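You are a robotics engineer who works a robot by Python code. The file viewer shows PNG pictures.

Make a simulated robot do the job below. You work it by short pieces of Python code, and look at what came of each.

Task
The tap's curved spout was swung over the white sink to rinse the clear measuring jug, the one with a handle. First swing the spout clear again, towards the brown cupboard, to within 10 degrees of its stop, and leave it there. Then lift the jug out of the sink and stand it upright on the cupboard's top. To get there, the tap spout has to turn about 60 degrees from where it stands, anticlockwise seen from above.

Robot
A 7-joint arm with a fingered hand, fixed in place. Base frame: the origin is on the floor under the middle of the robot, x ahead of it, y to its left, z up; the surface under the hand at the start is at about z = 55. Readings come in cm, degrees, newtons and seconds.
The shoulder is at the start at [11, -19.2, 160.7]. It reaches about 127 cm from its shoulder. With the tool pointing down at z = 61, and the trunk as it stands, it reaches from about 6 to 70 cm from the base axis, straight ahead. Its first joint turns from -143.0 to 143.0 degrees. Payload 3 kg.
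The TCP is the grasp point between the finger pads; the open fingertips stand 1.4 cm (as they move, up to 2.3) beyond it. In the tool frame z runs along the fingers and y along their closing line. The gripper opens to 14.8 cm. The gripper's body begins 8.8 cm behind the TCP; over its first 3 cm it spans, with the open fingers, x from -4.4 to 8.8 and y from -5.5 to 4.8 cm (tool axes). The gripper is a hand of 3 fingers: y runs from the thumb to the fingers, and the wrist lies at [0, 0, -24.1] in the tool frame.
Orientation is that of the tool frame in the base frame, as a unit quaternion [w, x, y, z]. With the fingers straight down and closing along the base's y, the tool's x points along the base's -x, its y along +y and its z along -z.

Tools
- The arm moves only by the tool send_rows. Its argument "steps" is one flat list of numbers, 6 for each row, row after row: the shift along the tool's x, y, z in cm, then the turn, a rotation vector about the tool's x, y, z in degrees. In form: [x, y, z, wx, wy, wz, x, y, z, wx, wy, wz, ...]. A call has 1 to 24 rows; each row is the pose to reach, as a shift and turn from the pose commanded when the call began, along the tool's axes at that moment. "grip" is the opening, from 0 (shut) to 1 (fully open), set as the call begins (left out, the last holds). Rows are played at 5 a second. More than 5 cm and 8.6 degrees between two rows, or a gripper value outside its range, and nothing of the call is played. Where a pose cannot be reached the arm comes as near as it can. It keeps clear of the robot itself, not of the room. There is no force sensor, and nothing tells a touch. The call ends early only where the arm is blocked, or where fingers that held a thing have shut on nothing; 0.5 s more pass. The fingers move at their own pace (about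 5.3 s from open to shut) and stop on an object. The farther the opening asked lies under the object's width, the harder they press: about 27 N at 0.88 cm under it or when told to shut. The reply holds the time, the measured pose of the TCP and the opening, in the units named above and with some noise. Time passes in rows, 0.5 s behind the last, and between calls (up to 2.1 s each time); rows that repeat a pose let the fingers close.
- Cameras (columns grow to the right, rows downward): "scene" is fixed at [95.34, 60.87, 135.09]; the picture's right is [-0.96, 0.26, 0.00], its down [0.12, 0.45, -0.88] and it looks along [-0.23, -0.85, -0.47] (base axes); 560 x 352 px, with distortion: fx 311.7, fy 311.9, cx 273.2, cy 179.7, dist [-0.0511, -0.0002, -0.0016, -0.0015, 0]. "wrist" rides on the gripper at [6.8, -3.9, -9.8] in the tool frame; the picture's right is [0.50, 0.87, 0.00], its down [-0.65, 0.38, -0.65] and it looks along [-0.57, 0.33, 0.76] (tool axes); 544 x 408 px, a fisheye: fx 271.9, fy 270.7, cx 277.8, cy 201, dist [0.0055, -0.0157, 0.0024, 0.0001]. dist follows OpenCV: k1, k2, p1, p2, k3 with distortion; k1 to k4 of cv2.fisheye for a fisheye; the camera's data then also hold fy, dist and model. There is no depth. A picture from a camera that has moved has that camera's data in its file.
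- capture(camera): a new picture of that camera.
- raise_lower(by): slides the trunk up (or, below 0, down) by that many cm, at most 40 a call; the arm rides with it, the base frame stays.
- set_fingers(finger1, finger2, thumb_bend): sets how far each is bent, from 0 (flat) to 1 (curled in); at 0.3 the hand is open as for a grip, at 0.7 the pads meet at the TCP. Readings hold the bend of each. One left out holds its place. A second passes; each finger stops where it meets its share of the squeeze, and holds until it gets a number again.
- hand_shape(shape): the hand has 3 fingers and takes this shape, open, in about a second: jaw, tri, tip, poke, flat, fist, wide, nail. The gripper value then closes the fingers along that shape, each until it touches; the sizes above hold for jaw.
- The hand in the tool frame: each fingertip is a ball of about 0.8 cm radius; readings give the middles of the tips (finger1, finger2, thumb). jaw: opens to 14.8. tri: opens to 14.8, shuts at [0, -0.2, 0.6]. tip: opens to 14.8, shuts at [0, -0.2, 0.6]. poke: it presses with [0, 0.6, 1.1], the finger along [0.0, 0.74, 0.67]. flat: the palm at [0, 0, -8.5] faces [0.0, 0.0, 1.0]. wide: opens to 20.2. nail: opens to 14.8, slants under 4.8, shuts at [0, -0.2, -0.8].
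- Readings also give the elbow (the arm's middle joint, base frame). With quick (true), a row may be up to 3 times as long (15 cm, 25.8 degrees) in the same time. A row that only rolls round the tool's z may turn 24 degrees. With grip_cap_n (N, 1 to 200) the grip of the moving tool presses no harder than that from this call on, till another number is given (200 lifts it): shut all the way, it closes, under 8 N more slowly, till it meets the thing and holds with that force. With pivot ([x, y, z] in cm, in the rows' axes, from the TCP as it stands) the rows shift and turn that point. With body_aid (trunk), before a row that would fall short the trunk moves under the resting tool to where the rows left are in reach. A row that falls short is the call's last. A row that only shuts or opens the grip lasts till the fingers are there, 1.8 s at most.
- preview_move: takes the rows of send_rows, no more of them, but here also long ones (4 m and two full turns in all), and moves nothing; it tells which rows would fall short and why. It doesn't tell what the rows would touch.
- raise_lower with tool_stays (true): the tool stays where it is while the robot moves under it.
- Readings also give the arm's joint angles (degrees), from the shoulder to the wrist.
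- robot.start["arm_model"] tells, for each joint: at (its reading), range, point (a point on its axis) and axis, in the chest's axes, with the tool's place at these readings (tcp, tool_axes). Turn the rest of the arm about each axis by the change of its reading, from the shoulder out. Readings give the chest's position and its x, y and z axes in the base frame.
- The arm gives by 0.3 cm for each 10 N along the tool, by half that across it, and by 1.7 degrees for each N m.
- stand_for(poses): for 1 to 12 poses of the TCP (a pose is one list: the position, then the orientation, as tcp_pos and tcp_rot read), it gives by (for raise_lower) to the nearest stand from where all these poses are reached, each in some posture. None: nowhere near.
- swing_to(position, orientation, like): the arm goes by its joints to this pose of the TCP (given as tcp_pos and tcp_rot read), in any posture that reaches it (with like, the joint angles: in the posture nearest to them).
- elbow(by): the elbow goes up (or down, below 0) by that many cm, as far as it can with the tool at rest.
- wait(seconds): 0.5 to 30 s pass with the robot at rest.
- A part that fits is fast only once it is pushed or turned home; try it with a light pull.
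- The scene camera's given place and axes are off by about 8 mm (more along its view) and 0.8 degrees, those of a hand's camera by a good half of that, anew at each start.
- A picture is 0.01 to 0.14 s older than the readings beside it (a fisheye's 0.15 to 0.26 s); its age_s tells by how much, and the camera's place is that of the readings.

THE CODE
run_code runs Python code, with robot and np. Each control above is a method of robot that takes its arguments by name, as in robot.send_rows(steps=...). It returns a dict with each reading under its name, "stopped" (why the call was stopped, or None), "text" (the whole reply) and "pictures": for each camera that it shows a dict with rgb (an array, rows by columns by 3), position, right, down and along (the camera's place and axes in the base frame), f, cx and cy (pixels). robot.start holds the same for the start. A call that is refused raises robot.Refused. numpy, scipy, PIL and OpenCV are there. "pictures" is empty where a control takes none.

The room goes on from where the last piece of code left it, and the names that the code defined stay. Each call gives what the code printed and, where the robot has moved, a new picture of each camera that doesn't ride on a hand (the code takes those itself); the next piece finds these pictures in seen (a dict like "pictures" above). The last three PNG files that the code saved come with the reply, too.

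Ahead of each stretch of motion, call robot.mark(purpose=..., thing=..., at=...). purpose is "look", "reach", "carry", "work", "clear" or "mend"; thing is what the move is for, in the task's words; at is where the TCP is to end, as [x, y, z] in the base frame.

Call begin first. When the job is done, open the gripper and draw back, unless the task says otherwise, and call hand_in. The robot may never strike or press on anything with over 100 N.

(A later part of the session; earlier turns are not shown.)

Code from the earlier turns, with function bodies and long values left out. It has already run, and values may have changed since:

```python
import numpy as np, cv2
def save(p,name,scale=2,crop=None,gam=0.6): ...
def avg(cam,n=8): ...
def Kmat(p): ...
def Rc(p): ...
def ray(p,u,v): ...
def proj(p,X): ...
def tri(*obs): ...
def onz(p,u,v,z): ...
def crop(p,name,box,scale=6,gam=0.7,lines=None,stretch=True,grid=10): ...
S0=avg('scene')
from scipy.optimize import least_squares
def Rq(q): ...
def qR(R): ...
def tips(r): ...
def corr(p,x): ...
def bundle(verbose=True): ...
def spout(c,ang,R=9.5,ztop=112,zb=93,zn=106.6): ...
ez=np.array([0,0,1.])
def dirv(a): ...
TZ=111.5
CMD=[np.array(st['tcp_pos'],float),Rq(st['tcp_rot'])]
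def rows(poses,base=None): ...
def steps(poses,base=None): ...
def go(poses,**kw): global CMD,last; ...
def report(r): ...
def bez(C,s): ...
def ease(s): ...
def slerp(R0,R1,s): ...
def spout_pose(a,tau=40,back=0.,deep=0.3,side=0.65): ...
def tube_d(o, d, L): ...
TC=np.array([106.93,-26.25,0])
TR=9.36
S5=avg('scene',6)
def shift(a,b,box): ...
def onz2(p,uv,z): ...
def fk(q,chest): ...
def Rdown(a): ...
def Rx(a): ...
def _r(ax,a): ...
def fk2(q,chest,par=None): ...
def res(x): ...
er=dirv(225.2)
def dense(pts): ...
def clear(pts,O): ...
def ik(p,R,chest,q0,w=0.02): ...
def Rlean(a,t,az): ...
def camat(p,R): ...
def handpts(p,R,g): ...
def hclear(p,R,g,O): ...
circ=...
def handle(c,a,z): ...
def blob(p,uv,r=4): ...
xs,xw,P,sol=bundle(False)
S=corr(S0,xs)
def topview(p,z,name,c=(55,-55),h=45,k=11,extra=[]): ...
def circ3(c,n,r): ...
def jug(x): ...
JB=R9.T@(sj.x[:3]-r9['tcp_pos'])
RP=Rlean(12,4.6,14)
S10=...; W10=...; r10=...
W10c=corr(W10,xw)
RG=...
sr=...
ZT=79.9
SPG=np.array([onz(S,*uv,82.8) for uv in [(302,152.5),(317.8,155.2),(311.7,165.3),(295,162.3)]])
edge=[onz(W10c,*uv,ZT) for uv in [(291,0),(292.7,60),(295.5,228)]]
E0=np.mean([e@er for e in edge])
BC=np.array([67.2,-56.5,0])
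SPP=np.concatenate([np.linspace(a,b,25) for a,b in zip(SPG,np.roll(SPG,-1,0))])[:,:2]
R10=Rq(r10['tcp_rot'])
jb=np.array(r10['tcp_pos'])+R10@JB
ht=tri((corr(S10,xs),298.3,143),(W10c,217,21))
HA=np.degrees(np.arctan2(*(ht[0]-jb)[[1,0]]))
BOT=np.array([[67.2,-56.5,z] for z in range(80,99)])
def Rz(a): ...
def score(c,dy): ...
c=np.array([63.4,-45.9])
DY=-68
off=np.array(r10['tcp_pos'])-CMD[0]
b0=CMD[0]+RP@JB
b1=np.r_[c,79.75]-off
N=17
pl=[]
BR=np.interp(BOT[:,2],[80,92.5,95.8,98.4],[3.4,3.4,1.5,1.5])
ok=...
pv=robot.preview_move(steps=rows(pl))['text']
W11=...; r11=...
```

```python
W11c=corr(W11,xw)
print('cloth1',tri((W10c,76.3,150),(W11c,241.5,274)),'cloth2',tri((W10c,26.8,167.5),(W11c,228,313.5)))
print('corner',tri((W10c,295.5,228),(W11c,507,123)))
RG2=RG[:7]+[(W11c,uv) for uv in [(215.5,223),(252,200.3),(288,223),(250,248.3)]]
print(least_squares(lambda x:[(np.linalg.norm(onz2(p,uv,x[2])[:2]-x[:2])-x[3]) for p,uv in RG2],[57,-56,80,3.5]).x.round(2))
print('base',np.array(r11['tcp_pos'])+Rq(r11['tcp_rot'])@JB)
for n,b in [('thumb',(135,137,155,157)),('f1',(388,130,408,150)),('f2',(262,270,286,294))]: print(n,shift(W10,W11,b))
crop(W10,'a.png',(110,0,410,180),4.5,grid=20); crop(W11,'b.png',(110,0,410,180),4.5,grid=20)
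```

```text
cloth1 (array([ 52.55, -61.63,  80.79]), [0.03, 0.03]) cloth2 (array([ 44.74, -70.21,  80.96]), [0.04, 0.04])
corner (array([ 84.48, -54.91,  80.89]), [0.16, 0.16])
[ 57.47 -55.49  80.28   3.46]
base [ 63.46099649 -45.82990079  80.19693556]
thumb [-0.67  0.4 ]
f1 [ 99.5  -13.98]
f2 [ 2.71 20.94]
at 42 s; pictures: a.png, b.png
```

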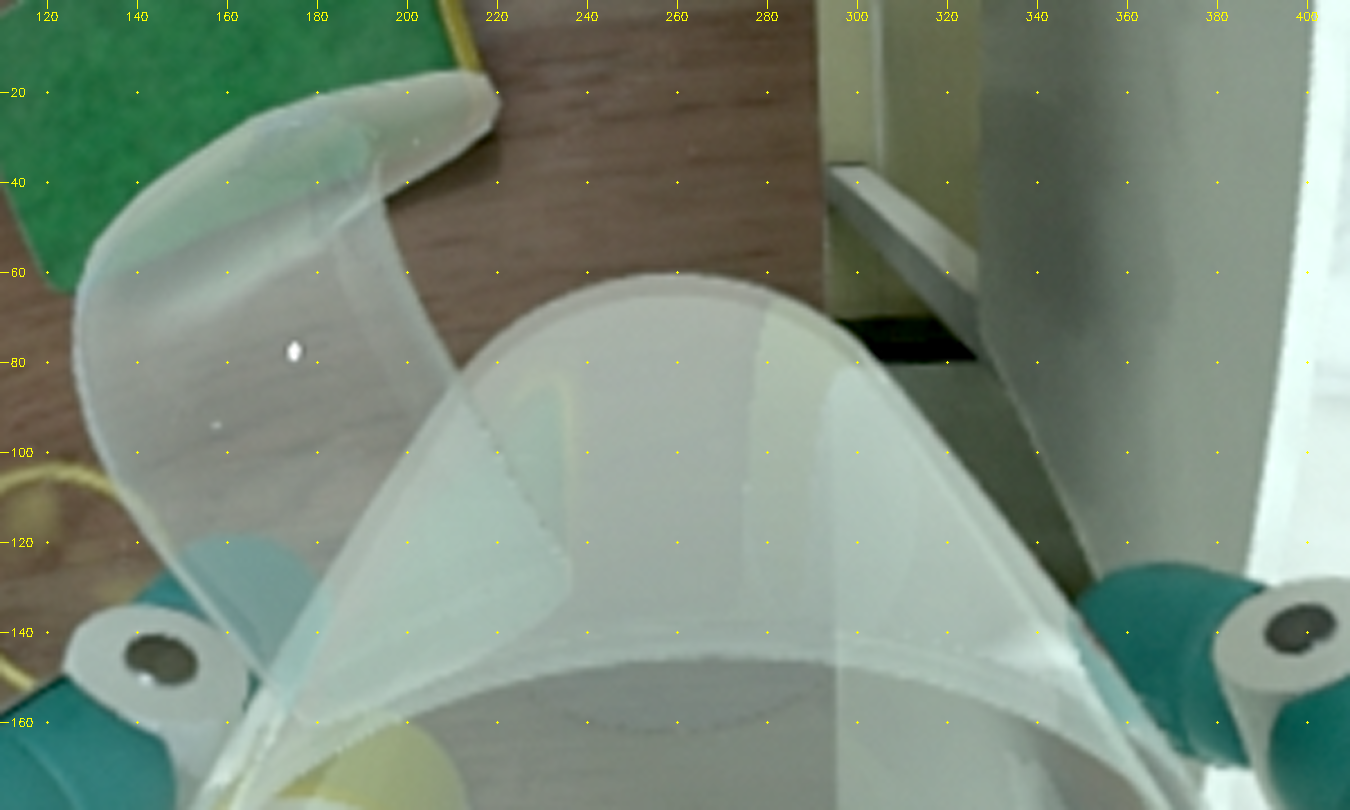

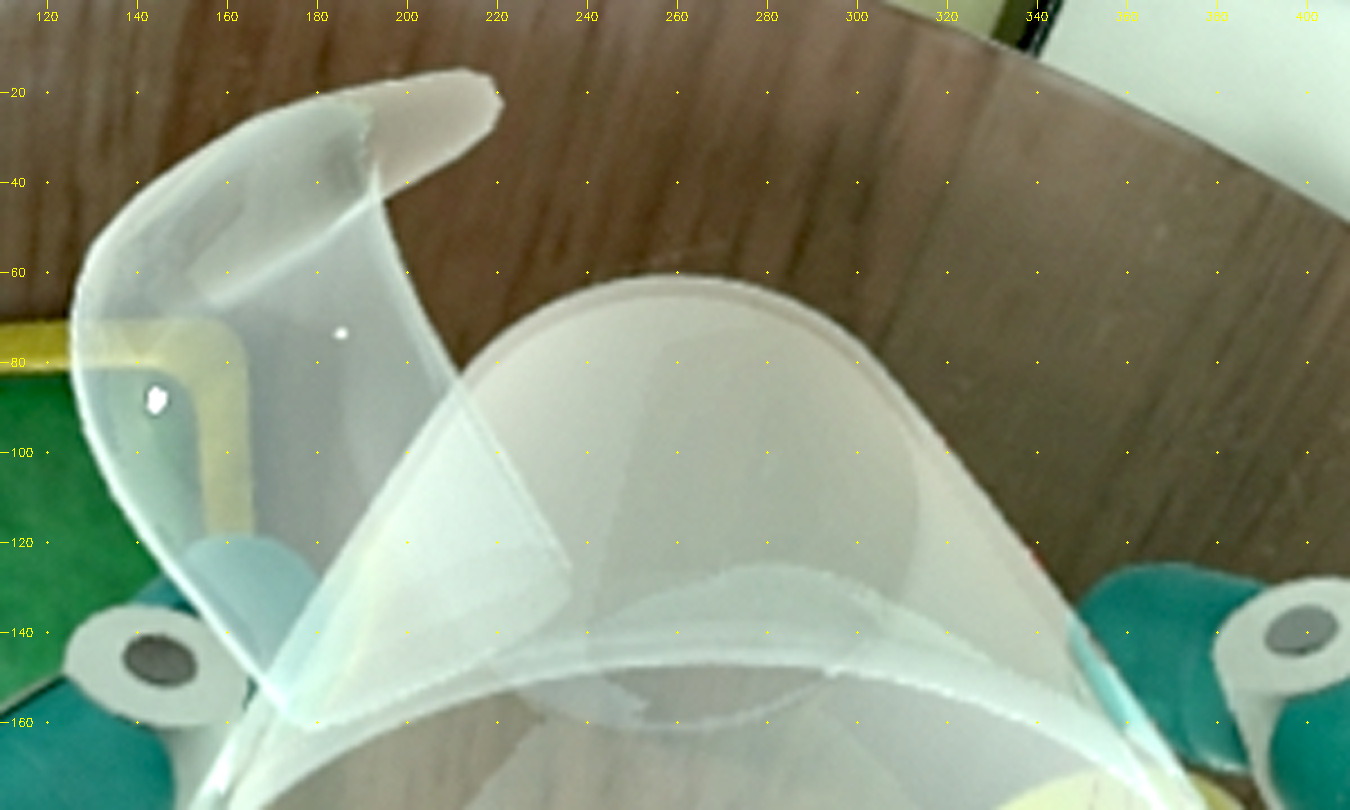

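```python
p0,R0=CMD[0].copy(),CMD[1].copy()
up=[(p0+ez*h,R0) for h in (0.1,0.2,0.3,0.4,0.5,1.2,2.8,5,7.7,10.5,13,15,16)]
pv=robot.preview_move(steps=rows(up))['text']; print(pv,hclear(p0,R0,14.8,BOT)-4.7)
if pv.startswith('every'):
    robot.mark(purpose='clear',thing='clear measuring jug',at=up[-1][0].round(1).tolist())
    r=go(up,grip=1); r12=r
    W12=avg('wrist',8); S12=avg('scene',8); S12c=corr(S12,xs)
    J=[circ((63.46,-45.83),3.9,80.2),circ((63.46,-45.83),4.73,91.5)]
    crop(corr(W12,xw),'a.png',(0,0,544,408),2.5,grid=40,gam=.8,lines=J)
    crop(S12c,'b.png',(110,50,370,220),5,grid=20,lines=[spout(TC,195,TR,TZ)])
    g=lambda p:cv2.resize(p['rgb'].mean(2).astype(np.float32),None,fx=10,fy=10,interpolation=cv2.INTER_CUBIC)
    def tm(a,b,box):
        x0,y0,x1,y1=[10*v for v in box]; m=cv2.matchTemplate(g(b)[y0-40:y1+40,x0-40:x1+40],g(a)[y0:y1,x0:x1],cv2.TM_CCOEFF_NORMED); _,v,_,l=cv2.minMaxLoc(m); return (np.array(l)-40)/10,round(v,2)
    print('nozzle vs stop',tm(S5,S12,(205,95,221,118)))
    for n,b in {'bottle':(254,125,268,158),'sponge':(294,150,320,174),'cloth':(300,133,356,150),'leverL':(124,154,140,188),'leverR':(166,137,177,168),'plug':(118,194,147,213),'beaker':(302,100,320,126)}.items(): print(n,tm(S0,S12,b))
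```

```text
every row is in reach
fingertips at the last pose, as now bent (base frame): [[68.4, -46.1, 103.2], [61.5, -50.8, 103.2], [60.6, -41.8, 102.4]] 2.8
clock: 45.1
tcp_pos: [63.59, -46.5, 103.36]
tcp_rot: [0.036, 0.955, 0.293, 0.013]
finger_gap: 14.81
shape: jaw
bend: [0.29, 0.3, 0.3]
fingertips: [[7.13, 4.31, 0.61], [-7.12, 4.05, 0.52], [0.02, -8.16, 0.62]]
joint angles: [44.2, 7.9, -31.3, 25.8, -68.3, -38.2, -1.5]
elbow: [48.3, -22.64, 127.52]
joints allow a turn about the tool's z of: [170.0, -170.0]
trunk travel left (down, up): [-79.0, 10.0]
chest position: [0.27, -0.25, 158.83]
chest axes: [[1.0, 0.0, -0.0015], [0.0, 1.0, 0.0017], [0.0015, -0.0017, 1.0]]
stopped None | err tool [-0.24 -0.01 -0.06] [ 0.21  0.06 -0.11]
nozzle vs stop (array([ 0.1, -0.1]), 0.89)
bottle (array([0.1, 0. ]), 0.99)
sponge (array([0., 0.]), 0.84)
cloth (array([-0.1,  0. ]), 0.99)
leverL (array([0., 0.]), 0.88)
leverR (array([0., 0.]), 0.94)
plug (array([-0.1, -0.1]), 0.82)
beaker (array([0., 0.]), 1.0)
at 45 s; pictures: scene, a.png, b.png
```

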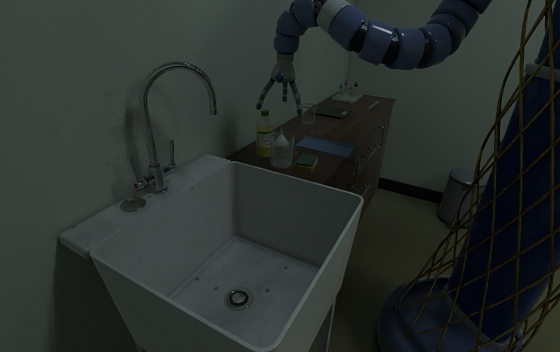

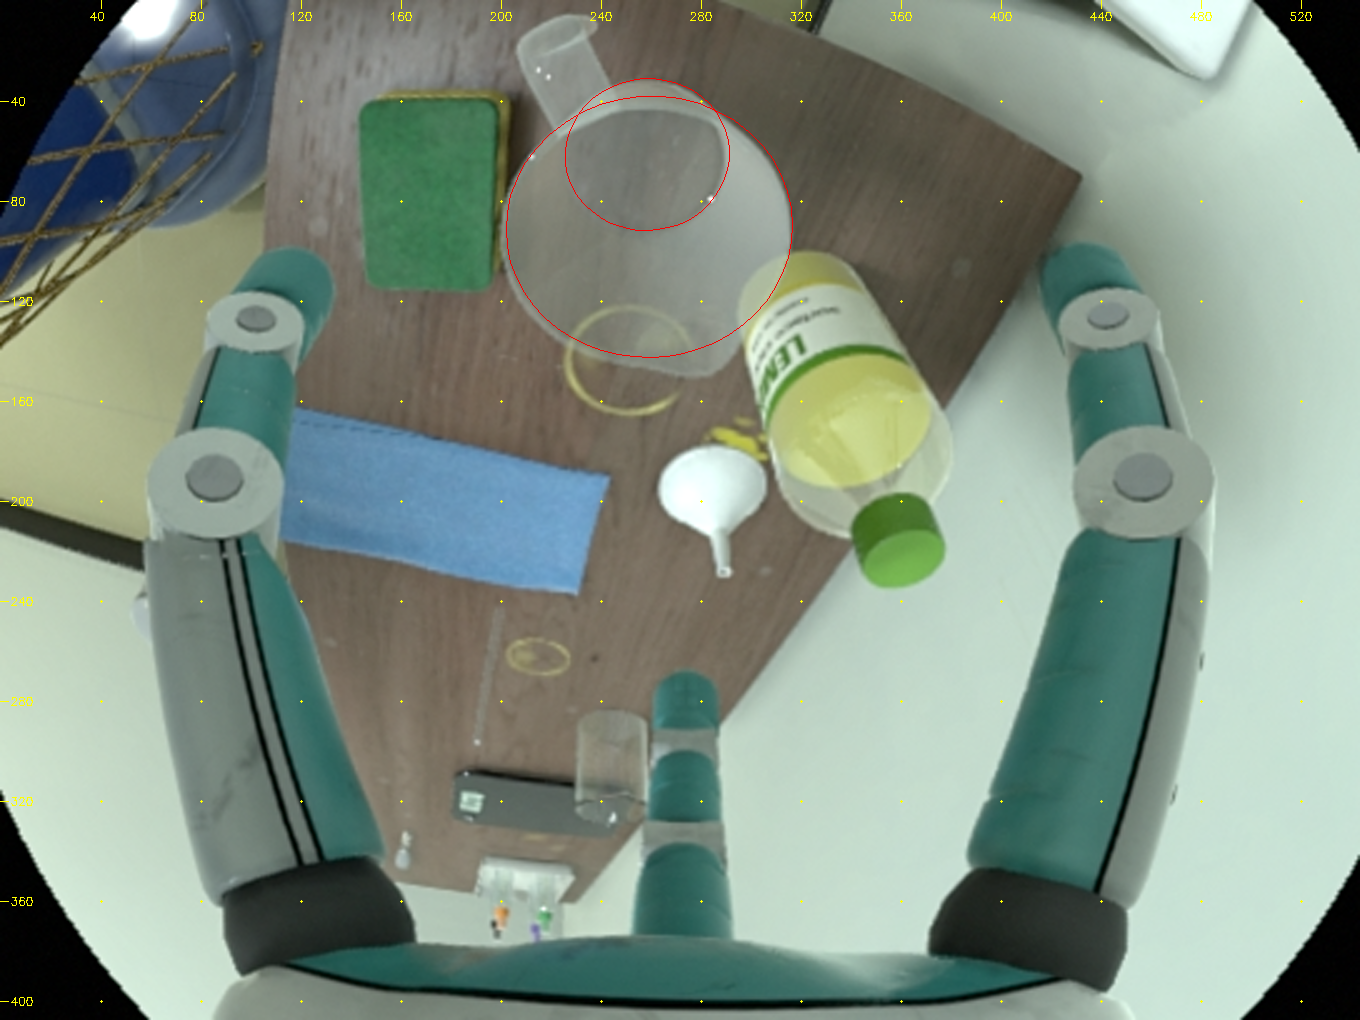

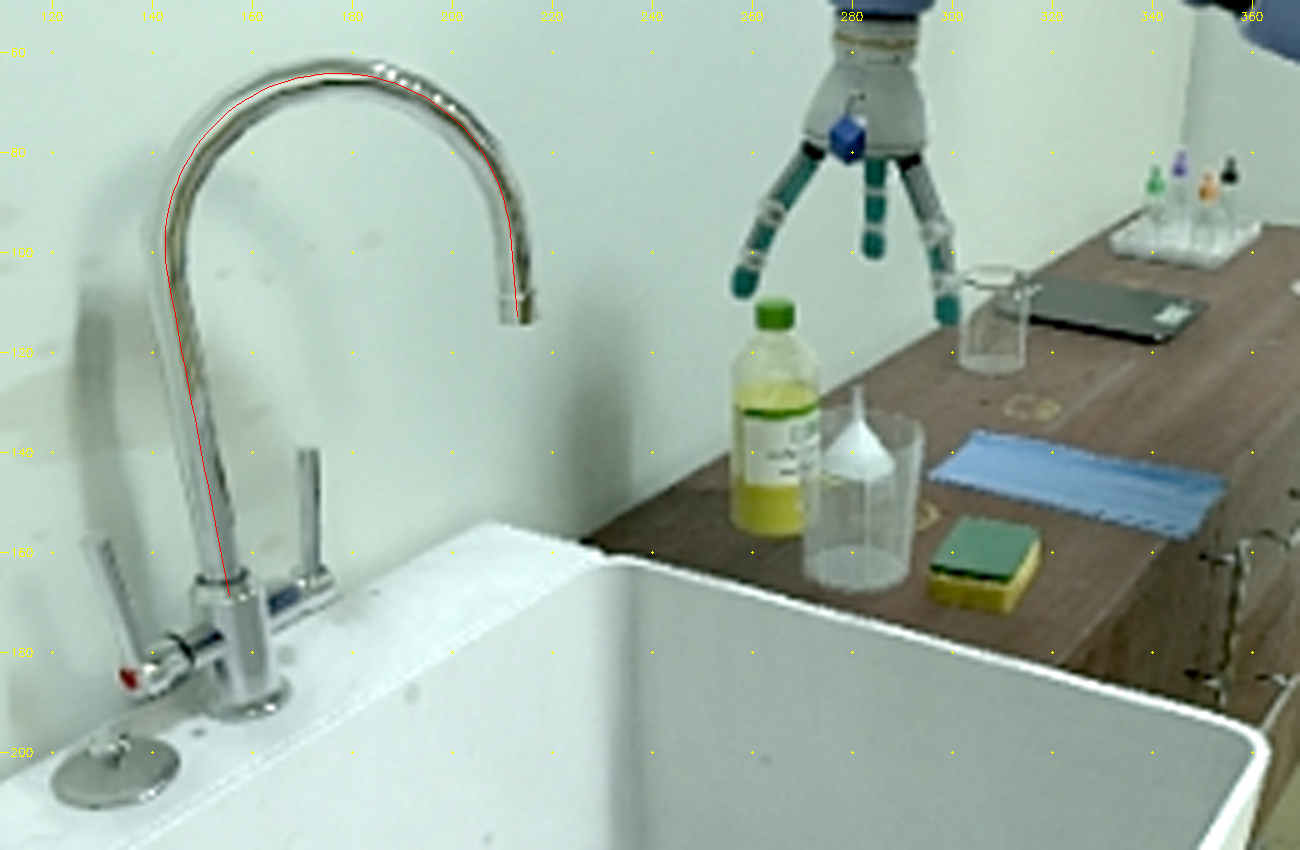

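Request:
hand_in()

```text
Handed in.
```

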